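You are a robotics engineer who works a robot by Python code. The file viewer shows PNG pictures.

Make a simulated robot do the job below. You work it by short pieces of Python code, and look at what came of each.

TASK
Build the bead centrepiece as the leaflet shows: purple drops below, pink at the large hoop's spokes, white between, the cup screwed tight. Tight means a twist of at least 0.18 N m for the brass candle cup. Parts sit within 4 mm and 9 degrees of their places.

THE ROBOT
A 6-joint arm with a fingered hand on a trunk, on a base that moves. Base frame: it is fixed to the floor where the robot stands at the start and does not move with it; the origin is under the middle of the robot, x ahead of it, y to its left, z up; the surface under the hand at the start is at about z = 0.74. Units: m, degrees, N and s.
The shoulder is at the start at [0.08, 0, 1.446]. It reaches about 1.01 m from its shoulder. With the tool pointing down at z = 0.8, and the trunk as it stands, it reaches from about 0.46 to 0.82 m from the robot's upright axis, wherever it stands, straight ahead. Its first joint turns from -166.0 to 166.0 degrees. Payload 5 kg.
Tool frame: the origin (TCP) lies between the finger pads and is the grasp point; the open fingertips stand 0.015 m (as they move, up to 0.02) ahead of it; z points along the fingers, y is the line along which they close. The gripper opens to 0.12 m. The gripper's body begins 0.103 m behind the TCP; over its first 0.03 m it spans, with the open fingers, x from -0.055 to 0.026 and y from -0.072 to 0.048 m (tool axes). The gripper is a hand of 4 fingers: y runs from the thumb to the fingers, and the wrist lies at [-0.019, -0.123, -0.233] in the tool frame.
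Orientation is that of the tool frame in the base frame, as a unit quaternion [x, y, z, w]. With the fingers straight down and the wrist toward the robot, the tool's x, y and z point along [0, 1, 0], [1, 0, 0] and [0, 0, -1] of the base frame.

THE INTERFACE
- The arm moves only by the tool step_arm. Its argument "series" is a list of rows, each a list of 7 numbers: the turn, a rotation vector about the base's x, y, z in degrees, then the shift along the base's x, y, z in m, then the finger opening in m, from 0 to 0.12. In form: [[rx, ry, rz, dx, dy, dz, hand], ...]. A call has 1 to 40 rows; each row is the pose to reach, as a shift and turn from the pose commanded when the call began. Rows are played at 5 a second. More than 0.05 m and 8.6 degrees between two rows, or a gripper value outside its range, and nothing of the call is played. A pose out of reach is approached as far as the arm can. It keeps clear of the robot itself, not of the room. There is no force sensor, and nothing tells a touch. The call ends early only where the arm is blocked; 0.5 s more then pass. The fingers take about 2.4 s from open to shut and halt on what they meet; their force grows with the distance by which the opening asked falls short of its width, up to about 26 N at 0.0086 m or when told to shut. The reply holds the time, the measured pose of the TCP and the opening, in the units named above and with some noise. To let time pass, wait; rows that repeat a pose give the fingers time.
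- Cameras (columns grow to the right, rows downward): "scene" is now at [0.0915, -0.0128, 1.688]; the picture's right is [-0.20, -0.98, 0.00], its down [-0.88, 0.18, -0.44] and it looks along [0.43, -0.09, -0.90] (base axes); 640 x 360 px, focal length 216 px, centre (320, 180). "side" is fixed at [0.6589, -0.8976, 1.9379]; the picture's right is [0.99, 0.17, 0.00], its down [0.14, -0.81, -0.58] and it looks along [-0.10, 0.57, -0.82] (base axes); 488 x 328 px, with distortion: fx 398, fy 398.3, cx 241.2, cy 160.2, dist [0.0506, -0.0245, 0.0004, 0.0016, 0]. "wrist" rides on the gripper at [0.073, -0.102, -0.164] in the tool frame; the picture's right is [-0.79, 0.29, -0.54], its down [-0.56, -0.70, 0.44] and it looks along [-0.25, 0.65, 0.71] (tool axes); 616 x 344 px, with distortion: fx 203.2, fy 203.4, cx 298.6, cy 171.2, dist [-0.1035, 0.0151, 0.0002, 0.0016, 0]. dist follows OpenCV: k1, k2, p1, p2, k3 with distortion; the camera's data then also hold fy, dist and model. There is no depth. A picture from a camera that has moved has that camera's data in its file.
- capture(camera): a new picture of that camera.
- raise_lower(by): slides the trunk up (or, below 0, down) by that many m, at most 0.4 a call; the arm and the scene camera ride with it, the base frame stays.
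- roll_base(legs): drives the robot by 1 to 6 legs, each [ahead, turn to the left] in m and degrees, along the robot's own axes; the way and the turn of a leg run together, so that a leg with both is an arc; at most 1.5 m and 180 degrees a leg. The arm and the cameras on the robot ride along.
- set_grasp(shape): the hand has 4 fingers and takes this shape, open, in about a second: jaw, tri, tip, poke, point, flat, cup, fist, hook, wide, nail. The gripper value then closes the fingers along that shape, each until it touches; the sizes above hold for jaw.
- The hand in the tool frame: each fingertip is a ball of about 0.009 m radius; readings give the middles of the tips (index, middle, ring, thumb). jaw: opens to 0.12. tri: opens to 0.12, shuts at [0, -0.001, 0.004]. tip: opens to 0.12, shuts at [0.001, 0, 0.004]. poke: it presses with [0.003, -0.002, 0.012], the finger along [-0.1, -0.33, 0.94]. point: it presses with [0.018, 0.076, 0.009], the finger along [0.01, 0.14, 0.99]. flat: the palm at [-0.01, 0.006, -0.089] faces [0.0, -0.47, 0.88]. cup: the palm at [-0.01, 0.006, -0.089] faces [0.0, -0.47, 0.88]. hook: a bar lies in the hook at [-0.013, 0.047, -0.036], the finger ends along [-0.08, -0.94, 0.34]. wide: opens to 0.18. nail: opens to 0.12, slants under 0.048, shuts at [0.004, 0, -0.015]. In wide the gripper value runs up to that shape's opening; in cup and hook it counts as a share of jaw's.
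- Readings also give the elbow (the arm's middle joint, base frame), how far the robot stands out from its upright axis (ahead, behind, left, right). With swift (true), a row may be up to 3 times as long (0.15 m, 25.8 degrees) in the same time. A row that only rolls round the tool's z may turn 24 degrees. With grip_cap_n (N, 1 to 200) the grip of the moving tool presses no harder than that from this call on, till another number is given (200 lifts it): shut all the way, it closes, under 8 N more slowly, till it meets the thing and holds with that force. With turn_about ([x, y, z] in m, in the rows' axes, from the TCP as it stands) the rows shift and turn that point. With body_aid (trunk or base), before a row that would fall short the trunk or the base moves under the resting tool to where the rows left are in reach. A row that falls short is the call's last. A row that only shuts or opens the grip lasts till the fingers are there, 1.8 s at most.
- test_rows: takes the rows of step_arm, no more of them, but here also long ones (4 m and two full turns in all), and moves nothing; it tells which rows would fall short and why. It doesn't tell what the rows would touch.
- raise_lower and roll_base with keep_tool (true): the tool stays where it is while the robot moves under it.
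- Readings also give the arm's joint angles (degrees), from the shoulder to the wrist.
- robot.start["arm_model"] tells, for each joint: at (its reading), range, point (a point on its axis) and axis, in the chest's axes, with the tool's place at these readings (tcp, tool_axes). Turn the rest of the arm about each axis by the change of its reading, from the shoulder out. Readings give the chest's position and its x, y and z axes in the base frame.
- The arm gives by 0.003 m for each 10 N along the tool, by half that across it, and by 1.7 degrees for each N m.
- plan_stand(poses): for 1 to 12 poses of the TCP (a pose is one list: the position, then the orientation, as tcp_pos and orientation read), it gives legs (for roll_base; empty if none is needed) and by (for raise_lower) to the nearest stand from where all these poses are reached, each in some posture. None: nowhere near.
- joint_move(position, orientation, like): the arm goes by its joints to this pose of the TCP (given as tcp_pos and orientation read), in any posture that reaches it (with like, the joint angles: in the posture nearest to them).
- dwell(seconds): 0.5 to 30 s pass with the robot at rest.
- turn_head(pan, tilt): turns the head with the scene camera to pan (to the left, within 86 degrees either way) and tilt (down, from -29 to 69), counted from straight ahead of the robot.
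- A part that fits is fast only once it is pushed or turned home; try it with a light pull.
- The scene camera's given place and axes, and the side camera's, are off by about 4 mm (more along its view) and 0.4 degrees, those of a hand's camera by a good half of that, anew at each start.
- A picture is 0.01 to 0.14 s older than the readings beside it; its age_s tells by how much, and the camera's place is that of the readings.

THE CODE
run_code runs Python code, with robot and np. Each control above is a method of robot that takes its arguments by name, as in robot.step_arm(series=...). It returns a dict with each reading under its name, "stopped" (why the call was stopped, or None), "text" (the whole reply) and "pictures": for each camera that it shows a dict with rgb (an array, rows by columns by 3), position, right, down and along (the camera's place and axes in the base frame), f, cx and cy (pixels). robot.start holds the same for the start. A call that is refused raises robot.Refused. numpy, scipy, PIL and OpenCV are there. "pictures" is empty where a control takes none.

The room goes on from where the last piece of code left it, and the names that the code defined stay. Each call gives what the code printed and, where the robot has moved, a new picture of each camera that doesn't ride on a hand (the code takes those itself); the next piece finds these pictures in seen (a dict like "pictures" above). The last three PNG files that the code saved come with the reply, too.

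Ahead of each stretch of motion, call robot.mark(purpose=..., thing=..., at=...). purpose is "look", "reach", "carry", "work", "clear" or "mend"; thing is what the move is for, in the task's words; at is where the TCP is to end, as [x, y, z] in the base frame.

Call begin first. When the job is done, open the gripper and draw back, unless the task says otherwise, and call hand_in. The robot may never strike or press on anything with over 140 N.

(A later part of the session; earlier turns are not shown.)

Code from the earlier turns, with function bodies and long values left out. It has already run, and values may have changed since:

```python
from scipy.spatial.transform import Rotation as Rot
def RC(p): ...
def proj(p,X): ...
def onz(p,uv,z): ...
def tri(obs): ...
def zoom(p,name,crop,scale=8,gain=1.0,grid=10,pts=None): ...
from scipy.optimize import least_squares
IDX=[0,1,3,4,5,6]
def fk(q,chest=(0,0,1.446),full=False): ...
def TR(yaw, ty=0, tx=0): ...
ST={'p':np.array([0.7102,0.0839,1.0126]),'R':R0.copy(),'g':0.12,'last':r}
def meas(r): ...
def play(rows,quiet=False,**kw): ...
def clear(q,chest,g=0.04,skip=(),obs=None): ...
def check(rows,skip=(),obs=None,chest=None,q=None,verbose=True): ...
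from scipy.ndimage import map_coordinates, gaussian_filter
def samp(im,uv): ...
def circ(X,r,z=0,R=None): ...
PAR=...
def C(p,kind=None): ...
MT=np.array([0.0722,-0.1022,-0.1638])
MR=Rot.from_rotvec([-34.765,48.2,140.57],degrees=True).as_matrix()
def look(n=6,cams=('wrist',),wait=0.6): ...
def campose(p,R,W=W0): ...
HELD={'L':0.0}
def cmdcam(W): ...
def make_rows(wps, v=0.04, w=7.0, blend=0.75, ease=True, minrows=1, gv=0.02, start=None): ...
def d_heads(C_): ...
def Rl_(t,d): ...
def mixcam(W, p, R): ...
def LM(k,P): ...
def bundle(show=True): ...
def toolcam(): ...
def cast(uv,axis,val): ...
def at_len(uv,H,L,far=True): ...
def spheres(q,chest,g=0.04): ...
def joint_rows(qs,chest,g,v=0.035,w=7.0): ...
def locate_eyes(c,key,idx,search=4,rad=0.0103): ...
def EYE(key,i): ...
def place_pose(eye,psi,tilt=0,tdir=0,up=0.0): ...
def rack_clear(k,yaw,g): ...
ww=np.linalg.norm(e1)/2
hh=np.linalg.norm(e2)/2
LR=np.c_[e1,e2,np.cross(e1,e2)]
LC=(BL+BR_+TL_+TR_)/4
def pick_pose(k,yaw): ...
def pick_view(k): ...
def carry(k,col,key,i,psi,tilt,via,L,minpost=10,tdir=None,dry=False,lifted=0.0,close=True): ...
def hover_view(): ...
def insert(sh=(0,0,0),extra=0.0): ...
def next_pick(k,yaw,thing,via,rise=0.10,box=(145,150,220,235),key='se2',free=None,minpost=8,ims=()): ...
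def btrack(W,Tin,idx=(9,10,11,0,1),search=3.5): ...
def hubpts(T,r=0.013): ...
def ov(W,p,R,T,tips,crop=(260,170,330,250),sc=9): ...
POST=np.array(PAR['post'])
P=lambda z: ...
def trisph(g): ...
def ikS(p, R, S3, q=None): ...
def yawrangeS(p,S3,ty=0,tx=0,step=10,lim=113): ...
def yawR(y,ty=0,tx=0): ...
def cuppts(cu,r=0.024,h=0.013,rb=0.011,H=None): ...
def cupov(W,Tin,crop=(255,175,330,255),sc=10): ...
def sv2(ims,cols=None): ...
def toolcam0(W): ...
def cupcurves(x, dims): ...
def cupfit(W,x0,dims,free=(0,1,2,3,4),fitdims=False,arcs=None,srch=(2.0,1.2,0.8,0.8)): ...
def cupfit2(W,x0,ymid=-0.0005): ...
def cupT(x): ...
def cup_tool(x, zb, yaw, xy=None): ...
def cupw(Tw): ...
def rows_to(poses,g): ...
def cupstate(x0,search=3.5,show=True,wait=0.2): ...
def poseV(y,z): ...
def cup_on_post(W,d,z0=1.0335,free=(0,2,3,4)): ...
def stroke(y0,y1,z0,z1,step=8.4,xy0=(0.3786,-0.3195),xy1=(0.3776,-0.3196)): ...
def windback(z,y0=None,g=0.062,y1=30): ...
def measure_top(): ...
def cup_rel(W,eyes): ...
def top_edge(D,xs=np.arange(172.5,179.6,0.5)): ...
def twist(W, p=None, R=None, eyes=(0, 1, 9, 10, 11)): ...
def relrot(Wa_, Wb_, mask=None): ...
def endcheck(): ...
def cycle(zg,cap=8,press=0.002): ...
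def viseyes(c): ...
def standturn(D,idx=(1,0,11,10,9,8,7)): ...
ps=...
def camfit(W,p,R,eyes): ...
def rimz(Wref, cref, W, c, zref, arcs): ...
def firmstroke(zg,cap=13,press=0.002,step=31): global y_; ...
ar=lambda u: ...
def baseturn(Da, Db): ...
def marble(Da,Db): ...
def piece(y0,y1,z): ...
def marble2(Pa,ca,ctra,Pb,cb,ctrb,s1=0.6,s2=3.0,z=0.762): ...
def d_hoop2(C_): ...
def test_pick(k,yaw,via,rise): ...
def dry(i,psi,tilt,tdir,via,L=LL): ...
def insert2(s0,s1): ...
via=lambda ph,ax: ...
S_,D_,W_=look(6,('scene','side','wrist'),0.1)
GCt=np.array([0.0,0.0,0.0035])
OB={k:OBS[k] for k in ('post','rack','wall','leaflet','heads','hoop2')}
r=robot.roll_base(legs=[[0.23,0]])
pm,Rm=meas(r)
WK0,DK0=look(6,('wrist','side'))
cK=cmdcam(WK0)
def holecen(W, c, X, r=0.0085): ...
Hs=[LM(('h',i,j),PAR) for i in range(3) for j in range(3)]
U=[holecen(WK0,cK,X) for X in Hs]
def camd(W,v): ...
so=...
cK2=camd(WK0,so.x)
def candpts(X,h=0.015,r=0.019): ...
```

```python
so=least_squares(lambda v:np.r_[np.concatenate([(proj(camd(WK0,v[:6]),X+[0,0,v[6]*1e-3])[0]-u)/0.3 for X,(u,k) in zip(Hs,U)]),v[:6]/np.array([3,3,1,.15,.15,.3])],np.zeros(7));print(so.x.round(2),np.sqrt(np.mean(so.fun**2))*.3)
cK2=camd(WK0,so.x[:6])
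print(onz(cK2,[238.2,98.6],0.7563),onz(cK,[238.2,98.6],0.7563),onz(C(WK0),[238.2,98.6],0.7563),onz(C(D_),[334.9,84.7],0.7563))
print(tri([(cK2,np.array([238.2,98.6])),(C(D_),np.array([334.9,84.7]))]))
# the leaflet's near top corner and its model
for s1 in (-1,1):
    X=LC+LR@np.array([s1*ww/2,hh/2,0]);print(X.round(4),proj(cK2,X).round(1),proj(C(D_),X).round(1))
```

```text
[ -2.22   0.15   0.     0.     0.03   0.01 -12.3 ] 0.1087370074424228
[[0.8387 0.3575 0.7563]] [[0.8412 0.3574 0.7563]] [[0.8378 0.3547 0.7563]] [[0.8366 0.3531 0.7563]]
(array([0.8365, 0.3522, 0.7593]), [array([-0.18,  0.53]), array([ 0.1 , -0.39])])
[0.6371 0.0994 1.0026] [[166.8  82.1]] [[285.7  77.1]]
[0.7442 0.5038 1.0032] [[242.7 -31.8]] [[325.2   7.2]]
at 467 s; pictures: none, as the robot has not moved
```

```python
ST['p']=ST['p']+np.array([-0.0022,0.0002,0])
chF=np.array([0.2296,0,1.557])
qn=np.array(ST['last']['joint angles']);print('fk-ST',((fk(qn,chF)[0]-ST['p'])*1000).round(1))
CA=np.array([0.8372,0.3540,0.752]);RG=TR(83,-4.5,-1.5);pG=CA-RG@GCt
for DZ in (0.065,0.07,0.075,0.08):
    q,e,ch=ikS(pG,RG,(0.3096,0,1.557-DZ),q=np.array([-24,41,0,22,51,-40,-96.]));print(DZ,round(e,2),q[IDX].round(),clear(q,ch,0.06,obs=OB))
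DZ=0.078
wps=[((0.805,0.08,0.955),TR(77,-4.5,-1.5),0.07),((0.828,0.27,0.85),RG,0.06),(pG+[0,0,DZ],RG,0.06)]
rows=make_rows(wps,v=0.035,blend=1.5);check(rows,obs=OB,chest=chF)
print(robot.test_rows(series=rows)['text'])
```

```text
fk-ST [ 1.9  1.  -1.8]
0.065 3.7 [-24.  42.  12.  50. -40. -96.] {'post': (426, 'upper'), 'rack': (217, 'wrist'), 'wall': (25, 'curl'), 'leaflet': (36, 'fore'), 'heads': (371, 'upper'), 'hoop2': (379, 'elbow')}
0.07 0.78 [-24.  43.  12.  50. -41. -96.] {'post': (424, 'upper'), 'rack': (217, 'wrist'), 'wall': (23, 'wrist'), 'leaflet': (36, 'fore'), 'heads': (369, 'upper'), 'hoop2': (378, 'elbow')}
0.075 0.0 [-24.  39.  21.  46. -45. -90.] {'post': (407, 'upper'), 'rack': (214, 'fore'), 'wall': (22, 'wrist'), 'leaflet': (23, 'fore'), 'heads': (346, 'elbow'), 'hoop2': (352, 'elbow')}
0.08 0.0 [-24.  37.  26.  44. -47. -87.] {'post': (397, 'upper'), 'rack': (208, 'fore'), 'wall': (22, 'wrist'), 'leaflet': (15, 'fore'), 'heads': (332, 'elbow'), 'hoop2': (338, 'elbow')}
rows 15 ik 0.0 {'post': (232, 'elbow', 0), 'rack': (92, 'thumbtip', 3), 'wall': (22, 'wrist', 12), 'leaflet': (29, 'cam', 14), 'heads': (172, 'elbow', 0), 'hoop2': (182, 'elbow', 0)} qmin [-24.   5.  24.  35. -96. -88.] qmax [ 19.  38. 107.  44. -46. -69.]
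every row is in reach
fingertips at the last pose, as now bent (base frame): [[0.834, 0.419, 0.827], [0.856, 0.421, 0.829], [0.864, 0.341, 0.9], [0.829, 0.285, 0.828]]
at 467 s; pictures: scene, side
```

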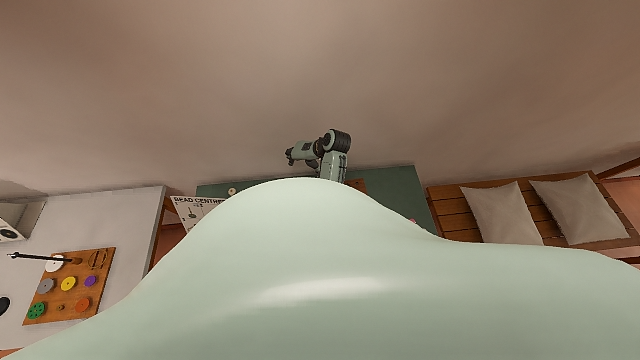

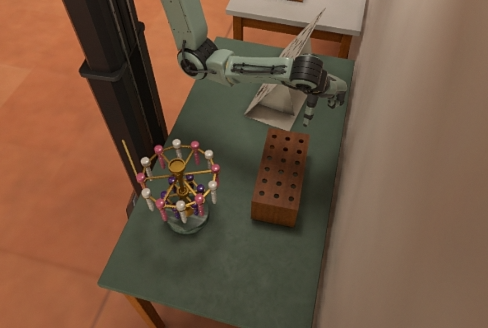

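```python
for dz in (0.076,0.074,0.072,0.070,0.068):
    w2=wps[:2]+[(pG+[0,0,dz],RG,0.06)]
    print(dz,robot.test_rows(series=make_rows(w2,v=0.035,blend=1.5))['text'][:150].replace('\n',' | '))
```

```text
0.076 every row is in reach | fingertips at the last pose, as now bent (base frame): [[0.834, 0.419, 0.825], [0.856, 0.421, 0.827], [0.864, 0.341, 0.898], [0.
0.074 every row is in reach | fingertips at the last pose, as now bent (base frame): [[0.834, 0.419, 0.823], [0.856, 0.421, 0.825], [0.864, 0.341, 0.896], [0.
0.072 would fall short: row 15 (row 15: the arm is stretched; short by 0.003 m and 0.0 degrees; the last pose is in reach with the trunk moved by -0.1 m; wi
0.07 would fall short: row 15 (row 15: the arm is stretched; short by 0.007 m and 0.0 degrees; the last pose is in reach with the trunk moved by -0.1 m; wi
0.068 would fall short: row 15 (row 15: the arm is stretched; short by 0.009 m and 0.0 degrees; the last pose is in reach with the trunk moved by -0.1 m; wi
at 467 s; pictures: scene, side
```

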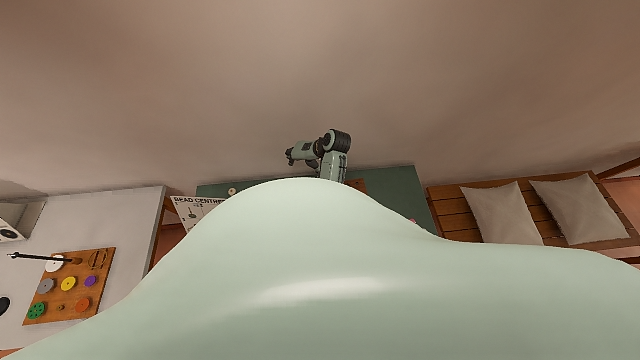

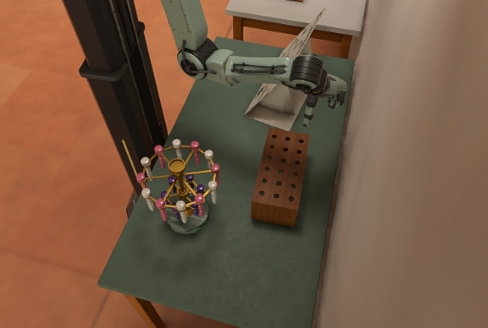

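```python
robot.mark(purpose='reach',thing='candle',at=[float(v) for v in pG])
r=play(rows)
WK1,DK1=look(6,('wrist','side'))
cK=cmdcam(WK1)
print(clear(np.array(r['joint angles']),np.array([0.2296,0,r['chest position'][2]]),0.06,obs=OB),clear(np.array(r['joint angles']),np.array([0.2296,0,r['chest position'][2]-DZ]),0.06,obs=OB))
print(r['fingertips'])
sv2([zoom(WK1,None,(0,0,616,344),2.5,1.3,grid=50,pts=proj(cK,candpts(PAR['candle'])))])
sv2([zoom(DK1,None,(200,0,400,130),7,1.2,grid=20)])
```

```text
t 470.8 n 15 p [0.8374 0.3559 0.83  ] err mm [ 0.5  2.  -3.5] rot [-0.26  0.59 -0.18] w 0.0594 tips [0.0116, 0.0389, 0.0049] [0.0, -0.0396, 0.0043] chest 1.5558 q [-23.8, 41.3, 0.0, 16.5, 47.0, -43.5, -91.7]
{'post': (458, 'upper'), 'rack': (259, 'wrist'), 'wall': (18, 'wrist'), 'leaflet': (32, 'cam'), 'heads': (400, 'elbow'), 'hoop2': (408, 'elbow')} {'post': (414, 'upper'), 'rack': (217, 'fore'), 'wall': (18, 'wrist'), 'leaflet': (28, 'fore'), 'heads': (357, 'upper'), 'hoop2': (365, 'elbow')}
[[0.0116, 0.0389, 0.0049], [-0.0113, 0.0394, 0.0042], [-0.0328, -0.0085, -0.0649], [0.0, -0.0396, 0.0043]]
at 471 s; pictures: scene, side, q105.png, q106.png
```

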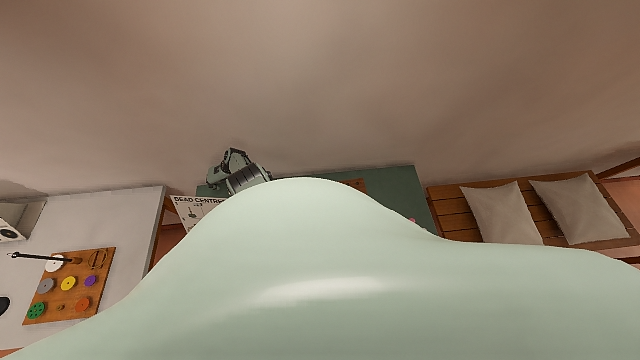

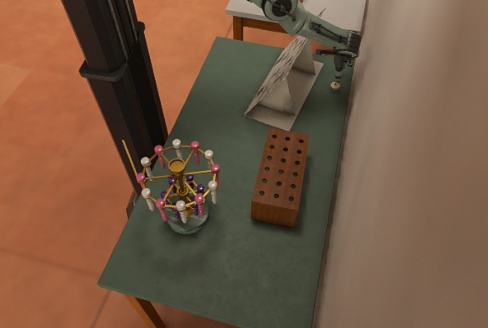

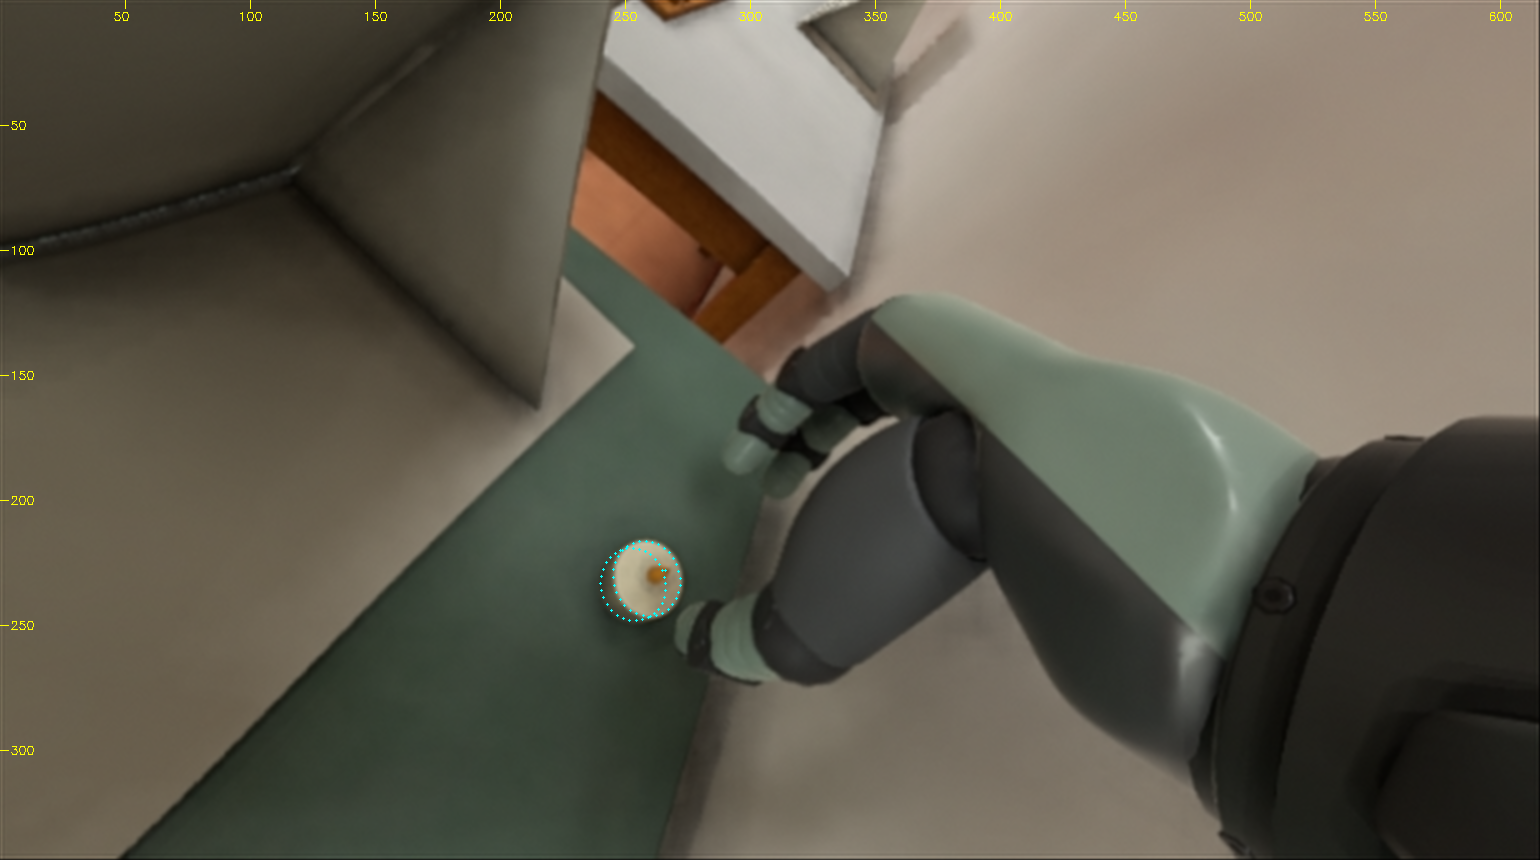

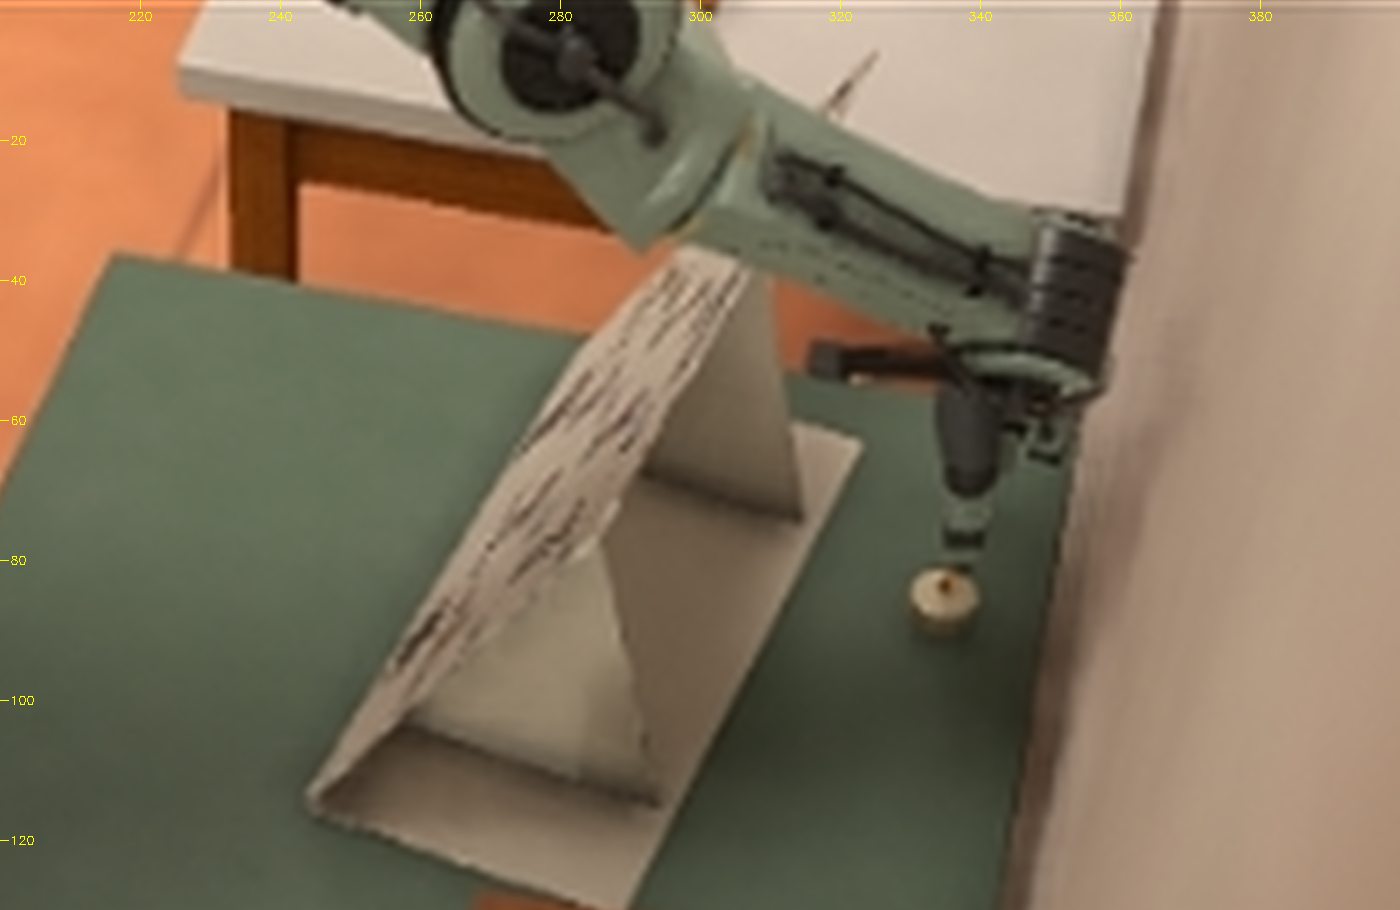

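```python
def topfit(W,c,X0,r=0.019,R=np.eye(3),arcs=np.arange(0,360,6),srch=(2.5,1.2,0.8),freer=False,zfix=None,sign=1,quiet=False):
    f=gaussian_filter(W['f32'],(0.5,0.5,0));f=f[...,0];X=np.array(X0,float)
    cv=lambda X,r,a:X+np.c_[r*np.cos(np.radians(a)),r*np.sin(np.radians(a)),0*a]@R.T
    for s in srch:
        a=np.array(arcs,float);u=proj(c,cv(X,r,a));t=proj(c,cv(X,r,a+1))-u;t/=np.linalg.norm(t,axis=1)[:,None];n=np.c_[t[:,1],-t[:,0]];n*=np.sign(((u-proj(c,X)[0])*n).sum(1))[:,None]
        ds=np.linspace(-s,s,41);G=sign*np.array([sum(samp(f,u+t*tt+n*(d-.5))-samp(f,u+t*tt+n*(d+.5)) for tt in (-.7,0,.7)) for d in ds]).T
        j=G.argmax(1);ok=(j>0)&(j<len(ds)-1)&(G.max(1)>0.35*np.median(G.max(1)));e=(u+n*ds[j][:,None])[ok];n=n[ok];a=a[ok]
        def mk(v): return (X+np.r_[v[:2],0]*1e-3,r+v[2]*1e-3) if freer else (X+v*1e-3,r)
        so=least_squares(lambda v:((proj(c,cv(*mk(v),a))-e)*n).sum(1)/0.15,np.zeros(3),loss='soft_l1');X,r=mk(so.x)
    if not quiet: print('X',X.round(4),'r',round(r,5),'n',len(a),'rms',(np.sqrt(np.mean(so.fun**2))*.15).round(2))
    return X,r,e
Xa,ra,ea=topfit(WK1,cK,PAR['candle'])
Xb,rb,eb=topfit(WK1,cK,PAR['candle'],freer=True)
Xr,rr_,_=topfit(WK1,C(WK1),PAR['candle'])
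Xr,rr_,_=topfit(WK1,C(WK1),PAR['candle'],freer=True)
ps=[meas(robot.capture(camera='wrist')) for i in range(20)]
pmean=np.mean([a[0] for a in ps],0);Rmean=Rot.from_matrix([a[1] for a in ps]).mean().as_matrix()
print((pmean-ST['p'])*1000,np.std([a[0] for a in ps],0)*1000,Rot.from_matrix(Rmean@ST['R'].T).as_rotvec(degrees=True))
Xr,rr_,_=topfit(WK1,C(campose(pmean,Rmean,WK1)),PAR['candle'],freer=True)
print('corner2',proj(cK,PAR['corner2']))
sv2([zoom(WK1,None,(232,208,282,258),16,1.4,10,np.vstack([proj(cK,candpts(Xb,r=rb))])),zoom(WK1,None,(232,208,282,258),16,2.0,10)])
```

```text
X [0.835  0.3506 0.7621] r 0.019 n 60 rms 0.18
X [0.8375 0.3529 0.7563] r 0.01948 n 60 rms 0.18
X [0.8342 0.351  0.7603] r 0.019 n 60 rms 0.18
X [0.8359 0.3526 0.7563] r 0.01933 n 60 rms 0.18
Traceback (most recent call last):
  File "code190", line 16, in <module>
    ps=[meas(robot.capture(camera='wrist')) for i in range(20)]
        ~~~~^^^^^^^^^^^^^^^^^^^^^^^^^^^^^^^
  File "code8", line 23, in meas
    def meas(r): return np.array(r['tcp_pos']),Rot.from_quat(r['orientation']).as_matrix()
                                 ~^^^^^^^^^^^
KeyError: 'tcp_pos'
at 471 s; pictures: none, as the robot has not moved
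```

```python
print('cam reading - cmd',((np.array(WK1['position'])-campose(ST['p'],ST['R'],WK1)['position'])*1000).round(1))
Rm=RC(WK1).T@MR.T; pm=np.array(WK1['position'])-Rm@MT
print(((pm-ST['p'])*1000).round(1),Rot.from_matrix(Rm@ST['R'].T).as_rotvec(degrees=True).round(2))
print('corner2',proj(cK,PAR['corner2']))
sv2([zoom(WK1,None,(232,208,282,258),16,1.4,10,np.vstack([proj(cK,candpts(Xb,r=rb))])),zoom(WK1,None,(232,208,282,258),16,2.0,10)])
```

```text
cam reading - cmd [0.9 1.4 0. ]
[-0.3  0.5 -1.3] [-0.26  0.54 -0.1 ]
corner2 [[315.2789 163.2971]]
at 471 s; pictures: q107.png
```

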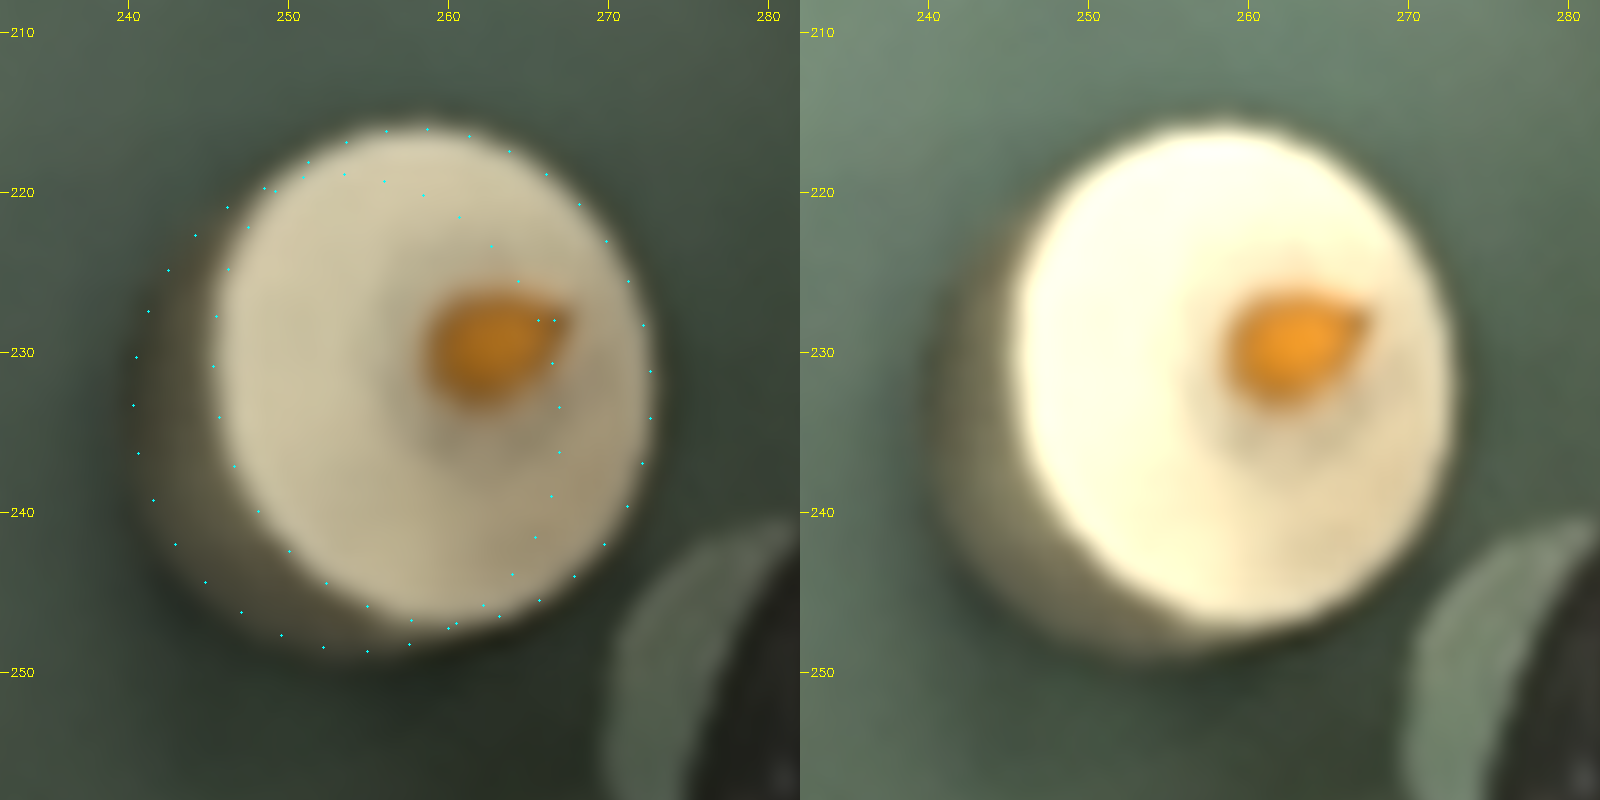

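```python
c0=1.557
r=robot.raise_lower(by=-0.075);ST['last']=r;ST['p']=ST['p']+[0,0,-0.075]
print(r['stopped'],r['tcp_pos'],r['chest position'],r['joint angles'],r['trunk travel left (down, up)'],r['fingertips'])
WK2,DK2=look(10,('wrist','side'))
cK=cmdcam(WK2)
def truepose(W):
    Rm=RC(W).T@MR.T; return np.array(W['position'])-Rm@MT,Rm
pm,Rm=truepose(WK2);print(((pm-ST['p'])*1000).round(1),Rot.from_matrix(Rm@ST['R'].T).as_rotvec(degrees=True).round(2))
for c in (cK,C(WK2)):
    Xa,ra,ea=topfit(WK2,c,Xb,arcs=np.arange(60,330,6));Xb2,rb2,eb=topfit(WK2,c,Xb,freer=True,arcs=np.arange(60,330,6))
sv2([zoom(WK2,None,(255,170,335,270),8,1.6,10,np.vstack([proj(C(WK2),candpts(Xb2,h=0.0163,r=rb2))])),zoom(WK2,None,(255,170,335,270),8,2.0,10)])
sv2([zoom(DK2,None,(260,20,380,110),10,1.2,grid=20)])
```

```text
None [0.8369, 0.3543, 0.7567] [0.2277, -0.0002, 1.4804] [-23.8, 41.4, 0.0, 16.4, 46.9, -43.6, -91.5] [-0.76, 0.08] [[0.0116, 0.0389, 0.0049], [-0.0113, 0.0394, 0.0042], [-0.0328, -0.0085, -0.0649], [0.0, -0.0396, 0.0043]]
[-0.2  1.3 -1.5] [-0.36  0.59 -0.13]
X [0.8337 0.3498 0.7616] r 0.019 n 45 rms 0.24
X [0.837  0.353  0.7563] r 0.01966 n 45 rms 0.24
X [0.834  0.3516 0.7595] r 0.019 n 45 rms 0.23
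X [0.8359 0.3534 0.7563] r 0.0194 n 45 rms 0.23
at 472 s; pictures: scene, side, q108.png, q109.png
```

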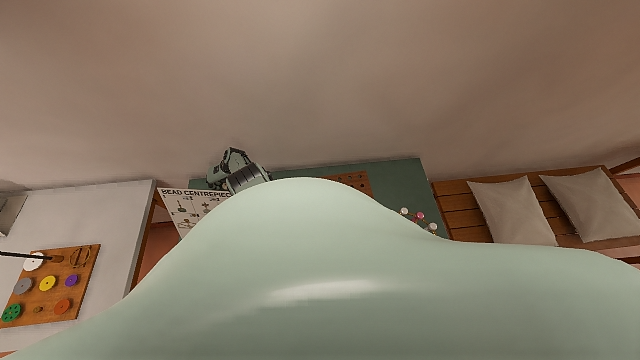

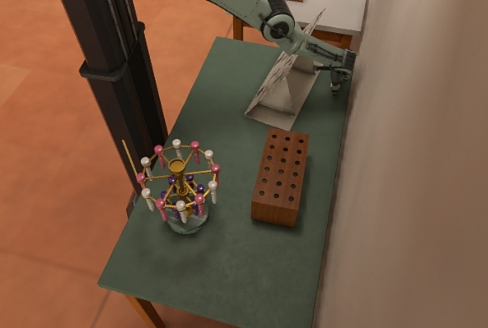

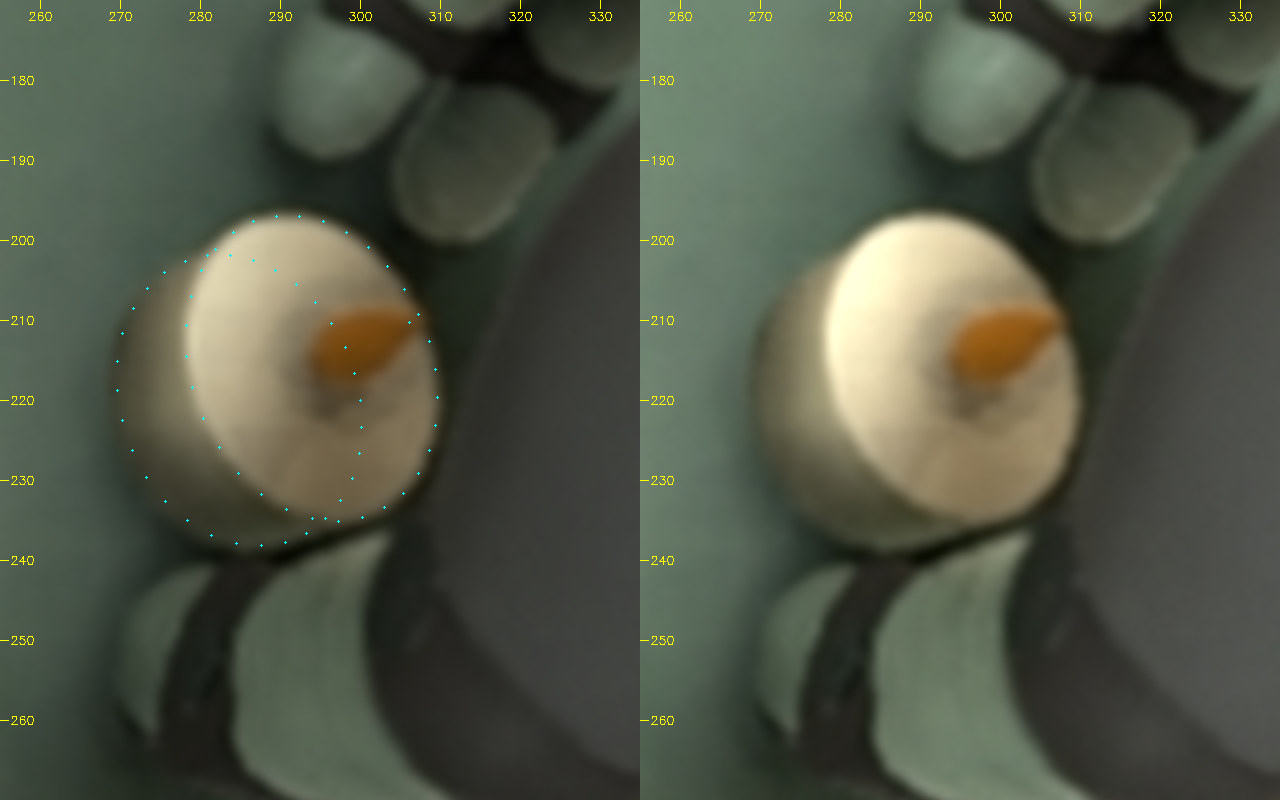

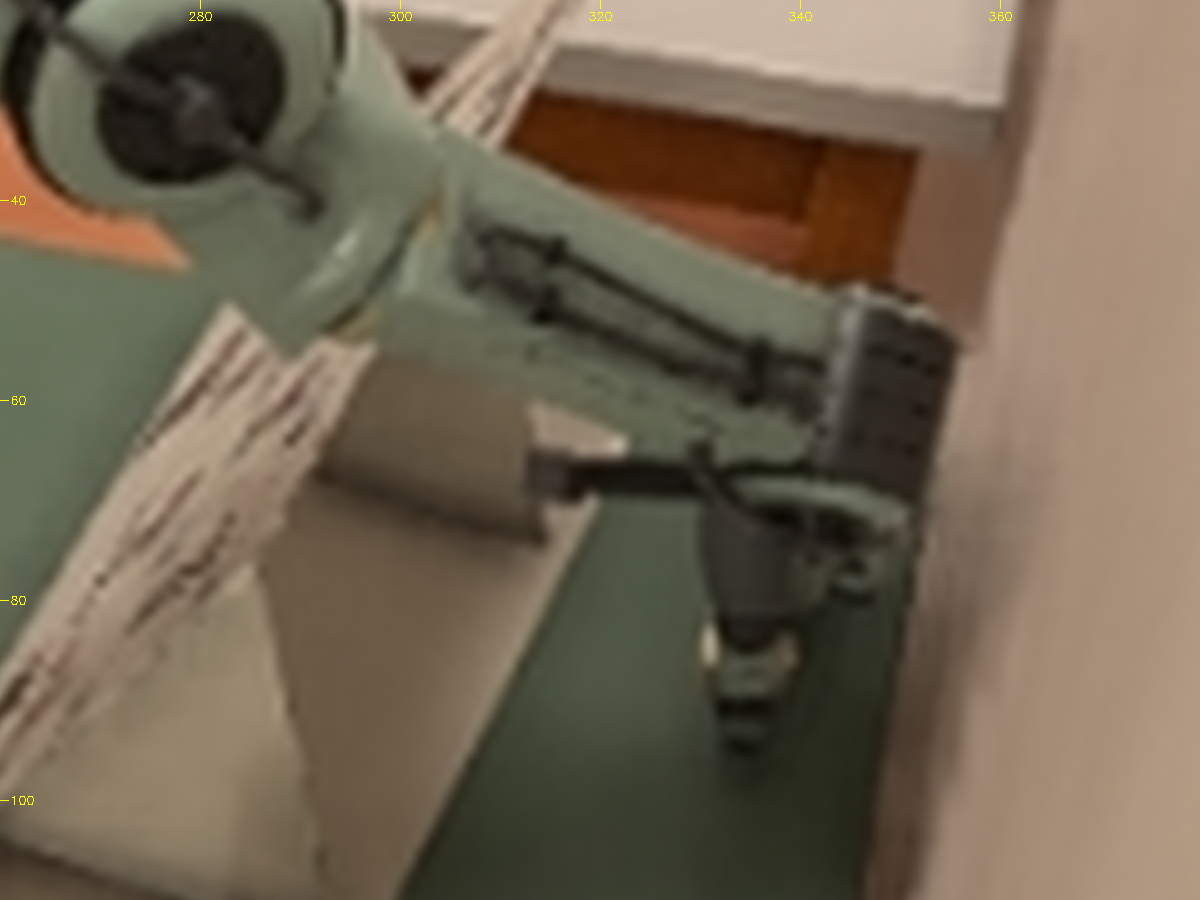

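```python
d=[-0.0015,-0.0033,0.0]
rows=[[0,0,0,d[0]*.6,d[1]*.6,0,0.053],[0,0,0,*d,0.046],[0,0,0,*d,0.0]]
r=play(rows,grip_cap_n=5)
print(r['fingertips'])
WK3=look(10)
def candtool(W,X0t,r=0.01935,arcs=np.arange(0,360,6)):
    # top of the held candle in the tool frame; its axis taken as upright
    ct=toolcam0(W);Rl=ST['R'].T
    return topfit(W,ct,X0t,r=r,R=Rl,arcs=arcs)
pm,Rm=truepose(WK2);Xt2=Rm.T@(np.array([0.8359,0.3534,0.7563])-pm);print(Xt2)
Xt,_,e=candtool(WK3,[0,0.0012,0.0])
ct=toolcam0(WK3)
sv2([zoom(WK3,None,(255,170,335,270),8,1.6,10,np.vstack([proj(ct,circ(Xt,0.01935,0,ST['R'].T)),proj(ct,circ(Xt,0.01935,-0.017,ST['R'].T))])),zoom(WK3,None,(255,170,335,270),8,2.0,10,e)])
```

```text
t 474.2 n 3 p [0.8358 0.3515 0.756 ] err mm [ 0.4  0.9 -2.5] rot [-0.27  0.7   0.06] w 0.0326 tips [0.0112, 0.0235, 0.0046] [0.0003, -0.0265, 0.0027] chest 1.4804 q [-23.5, 38.8, 0.0, 21.8, 44.9, -45.7, -89.0]
[[0.0112, 0.0235, 0.0046], [-0.0123, 0.0233, 0.0038], [-0.0331, -0.0085, -0.0671], [0.0003, -0.0265, 0.0027]]
[ 0.0007 -0.002   0.0006]
X [-0.0005  0.0015 -0.0007] r 0.01935 n 52 rms 0.26
at 474 s; pictures: scene, side, q110.png
```

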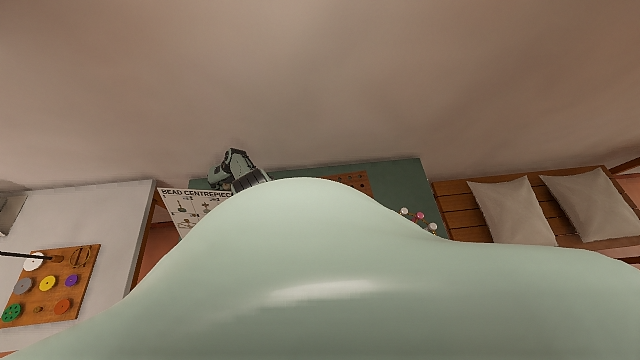

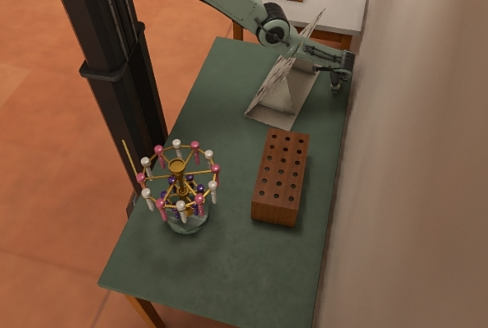

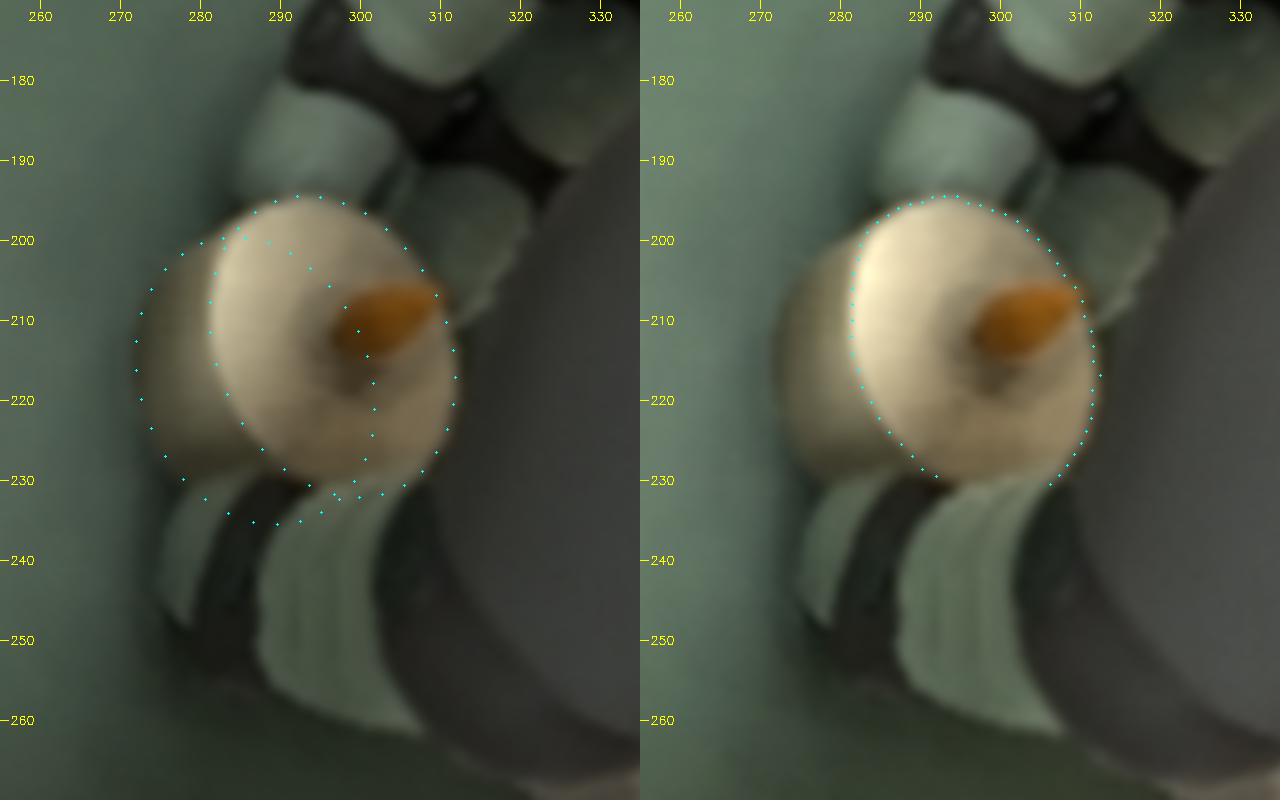

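```python
robot.mark(purpose='carry',thing='candle',at=[0.3795,-0.3229,1.044])
r=robot.raise_lower(by=0.075);ST['last']=r;ST['p']=ST['p']+[0,0,0.075]
print(r['stopped'],r['tcp_pos'],r['chest position'],r['joint angles'],r['grip_width'],r['fingertips'])
WK4=look(10)
Xt,_,e=candtool(WK4,Xt)
ct=toolcam0(WK4)
sv2([zoom(WK4,None,(255,170,335,270),8,1.6,10,np.vstack([proj(ct,circ(Xt,0.01935,0,ST['R'].T)),proj(ct,circ(Xt,0.01935,-0.018,ST['R'].T))])),zoom(WK4,None,(255,170,335,270),8,2.0,10)])
HELD['pts']=[np.array([0.0125*np.cos(a),0.0125*np.sin(a),0.0105]) for a in np.radians(np.arange(0,360,60))]
PC=np.array([0.3795,-0.3229,1.031+0.017+0.022])
for yw in (-20,-30,-45,-60,-75,-90):
    RP=TR(yw,-4.5,-1.5)
    wps=[((0.826,0.26,0.865),RG,0),((0.79,0.07,0.97),TR(74,-4.5,-1.5),0),((0.60,-0.22,1.085),TR(0.45*74+0.55*yw-10,-4.5,-1.5),0),(PC+[0.06,-0.01,0.012],TR(yw+8,-4.5,-1.5),0),(PC,RP,0)]
    rows=make_rows(wps,v=0.04,blend=2);print(yw);check(rows,obs=OB,chest=chF);print(robot.test_rows(series=rows)['text'][:260].split('\n')[0])
```

```text
None [0.8358, 0.3515, 0.8301] [0.2277, 0.0015, 1.5554] [-23.5, 38.9, 0.0, 21.5, 45.2, -45.5, -89.3] 0.0308 [[0.0112, 0.0235, 0.0046], [-0.0116, 0.0224, 0.004], [-0.0326, -0.0072, -0.076], [0.0, -0.0258, 0.0027]]
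X [ 0.0012 -0.0006 -0.0036] r 0.01935 n 39 rms 0.27
-20
rows 26 ik 0.0 {'post': (21, 'drop', 25), 'rack': (100, 'drop', 9), 'wall': (23, 'wrist', 0), 'leaflet': (31, 'cam', 0), 'heads': (65, 'drop', 21), 'hoop2': (67, 'drop', 25)} qmin [ -22.   -8.   34.   35. -107.  -85.] qmax [100.  33. 132.  42. -50. -57.]
every row is in reach
-30
rows 26 ik 0.0 {'post': (21, 'drop', 25), 'rack': (100, 'drop', 9), 'wall': (23, 'wrist', 0), 'leaflet': (31, 'cam', 0), 'heads': (65, 'drop', 21), 'hoop2': (67, 'drop', 25)} qmin [ -22.  -12.   34.   32. -101.  -85.] qmax [ 99.  33. 134.  42. -51. -52.]
every row is in reach
-45
rows 27 ik 0.0 {'post': (21, 'drop', 26), 'rack': (100, 'drop', 9), 'wall': (23, 'wrist', 0), 'leaflet': (31, 'cam', 0), 'heads': (65, 'drop', 22), 'hoop2': (67, 'drop', 26)} qmin [-22. -16.  34.  25. -95. -85.] qmax [ 95.  33. 138.  42. -51. -41.]
every row is in reach
-60
rows 29 ik 0.0 {'post': (21, 'drop', 28), 'rack': (100, 'drop', 9), 'wall': (23, 'wrist', 0), 'leaflet': (31, 'cam', 0), 'heads': (65, 'drop', 24), 'hoop2': (67, 'drop', 28)} qmin [-22. -20.  34.  13. -91. -85.] qmax [ 89.  33. 140.  42. -51. -25.]
every row is in reach
-75
rows 32 ik 0.0 {'post': (21, 'drop', 31), 'rack': (100, 'drop', 10), 'wall': (23, 'wrist', 0), 'leaflet': (31, 'cam', 0), 'heads': (64, 'drop', 27), 'hoop2': (67, 'drop', 31)} qmin [-22. -21.  34.  -1. -90. -85.] qmax [ 80.  33. 141.  42. -51.  -5.]
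every row is in reach
-90
rows 34 ik 0.0 {'post': (21, 'drop', 33), 'rack': (100, 'drop', 10), 'wall': (23, 'wrist', 0), 'leaflet': (31, 'cam', 0), 'heads': (64, 'drop', 29), 'hoop2': (67, 'drop', 33)} qmin [-22. -21.  34. -16. -90. -85.] qmax [ 71.  33. 141.  42. -51.  14.]
every row is in reach
at 476 s; pictures: scene, side, q111.png
```

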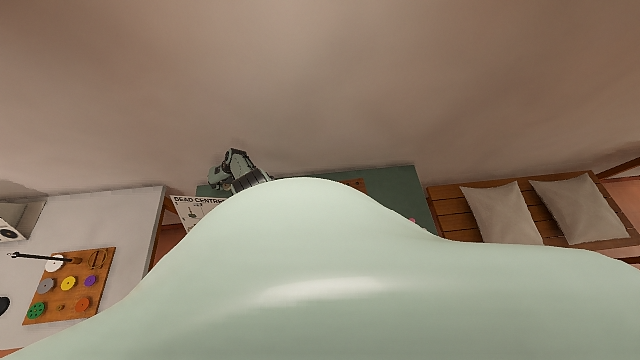

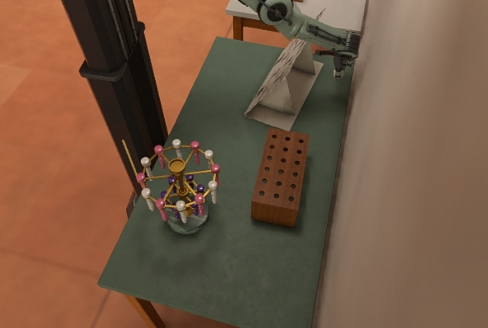

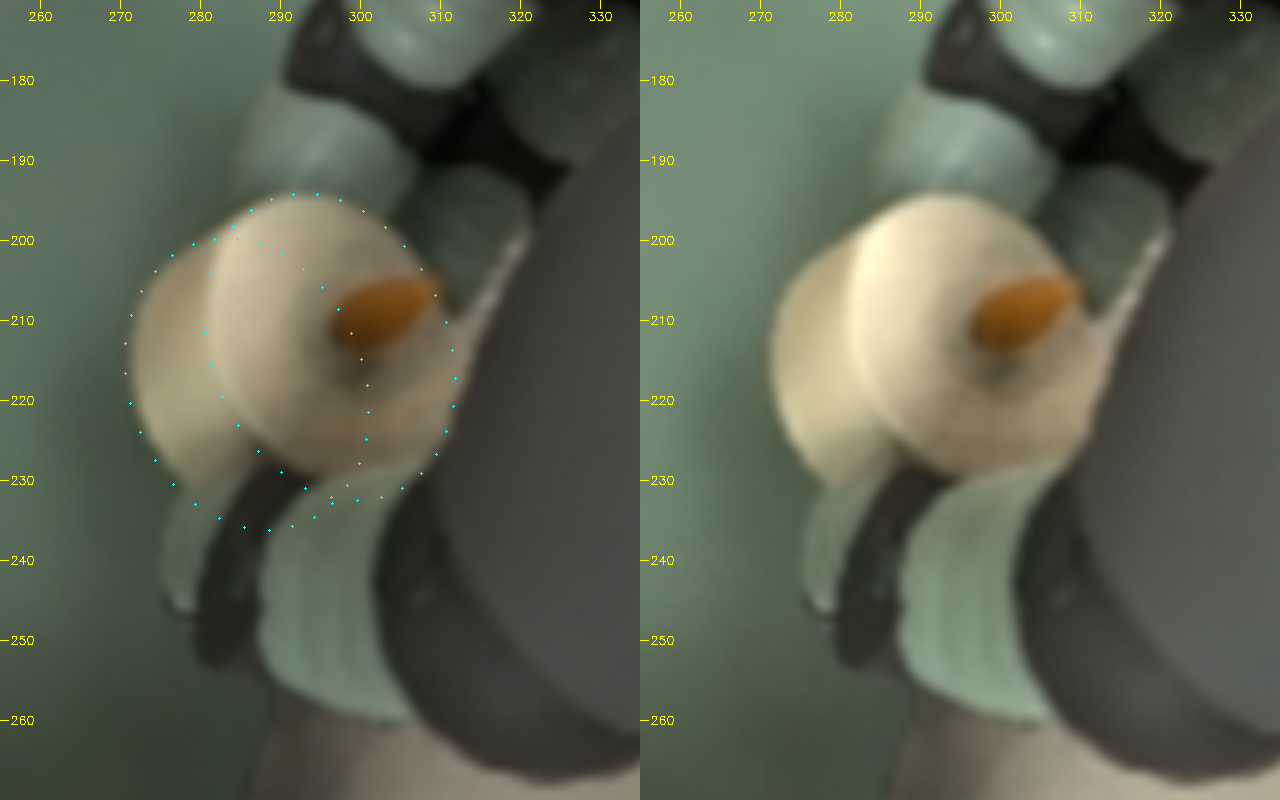

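```python
yw=-30;RP=TR(yw,-2.0,-1.5);PC=np.array([0.3795,-0.3229,1.083])
wps=[((0.826,0.26,0.865),RG,0),((0.79,0.07,0.97),TR(72,-4.5,-1.5),0),((0.60,-0.22,1.095),TR(15,-3,-1.5),0),(PC+[0.06,-0.005,0.010],TR(yw+8,-2,-1.5),0),(PC,RP,0)]
rows=make_rows(wps,v=0.04,blend=2);w_,b_=check(rows,obs=OB,chest=chF)
tx_=robot.test_rows(series=rows)['text'];print(tx_[:100])
if tx_.startswith('every row') and min(v[0] for v in b_.values())>15:
    r=play(rows);print(r['fingertips'])
    WK5,DK5=look(10,('wrist','side'))
    pm,Rm=truepose(WK5);print(((pm-ST['p'])*1000).round(1),Rot.from_matrix(Rm@ST['R'].T).as_rotvec(degrees=True).round(2))
    cK=cmdcam(WK5)
    sv2([zoom(WK5,None,(230,170,330,270),8,1.6,10,np.vstack([proj(cK,circ(np.r_[POST,1.031],0.0236)),proj(cK,circ(np.r_[POST,1.031],0.0197))])),zoom(WK5,None,(230,170,330,270),8,2.0,10)])
    sv2([zoom(WK5,None,(0,0,616,344),2.5,1.3,grid=50)])
    sv2([zoom(DK5,None,(120,90,240,240),7,1.2,grid=20)])
```

```text
rows 26 ik 0.0 {'post': (34, 'drop', 25), 'rack': (101, 'drop', 9), 'wall': (23, 'wrist', 0), 'leaflet': (31, 'cam', 0), 'heads': (76, 'drop', 21), 'hoop2': (80, 'drop', 25)} qmin [ -22.   -9.   34.   36. -107.  -85.] qmax [100.  33. 134.  42. -51. -52.]
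every row is in reach
fingertips at the last pose, as now bent (base frame): [[0.406, -0.325, 1.076]
t 481.4 n 26 p [ 0.3799 -0.3228  1.0809] err mm [ 0.4  0.1 -2.1] rot [ 0.71 -0.06 -0.02] w 0.0304 tips [0.0112, 0.0235, 0.0046] [0.0, -0.0258, 0.0027] chest 1.5554 q [99.6, -9.2, 0.0, 134.2, 36.4, -105.1, -54.0]
[[0.0112, 0.0235, 0.0046], [-0.0123, 0.0226, 0.0042], [-0.0329, -0.0059, -0.0762], [0.0, -0.0258, 0.0027]]
[-0.   1.  -2.7] [ 0.69  0.03 -0.12]
at 481 s; pictures: scene, side, q112.png, q113.png, q114.png
```

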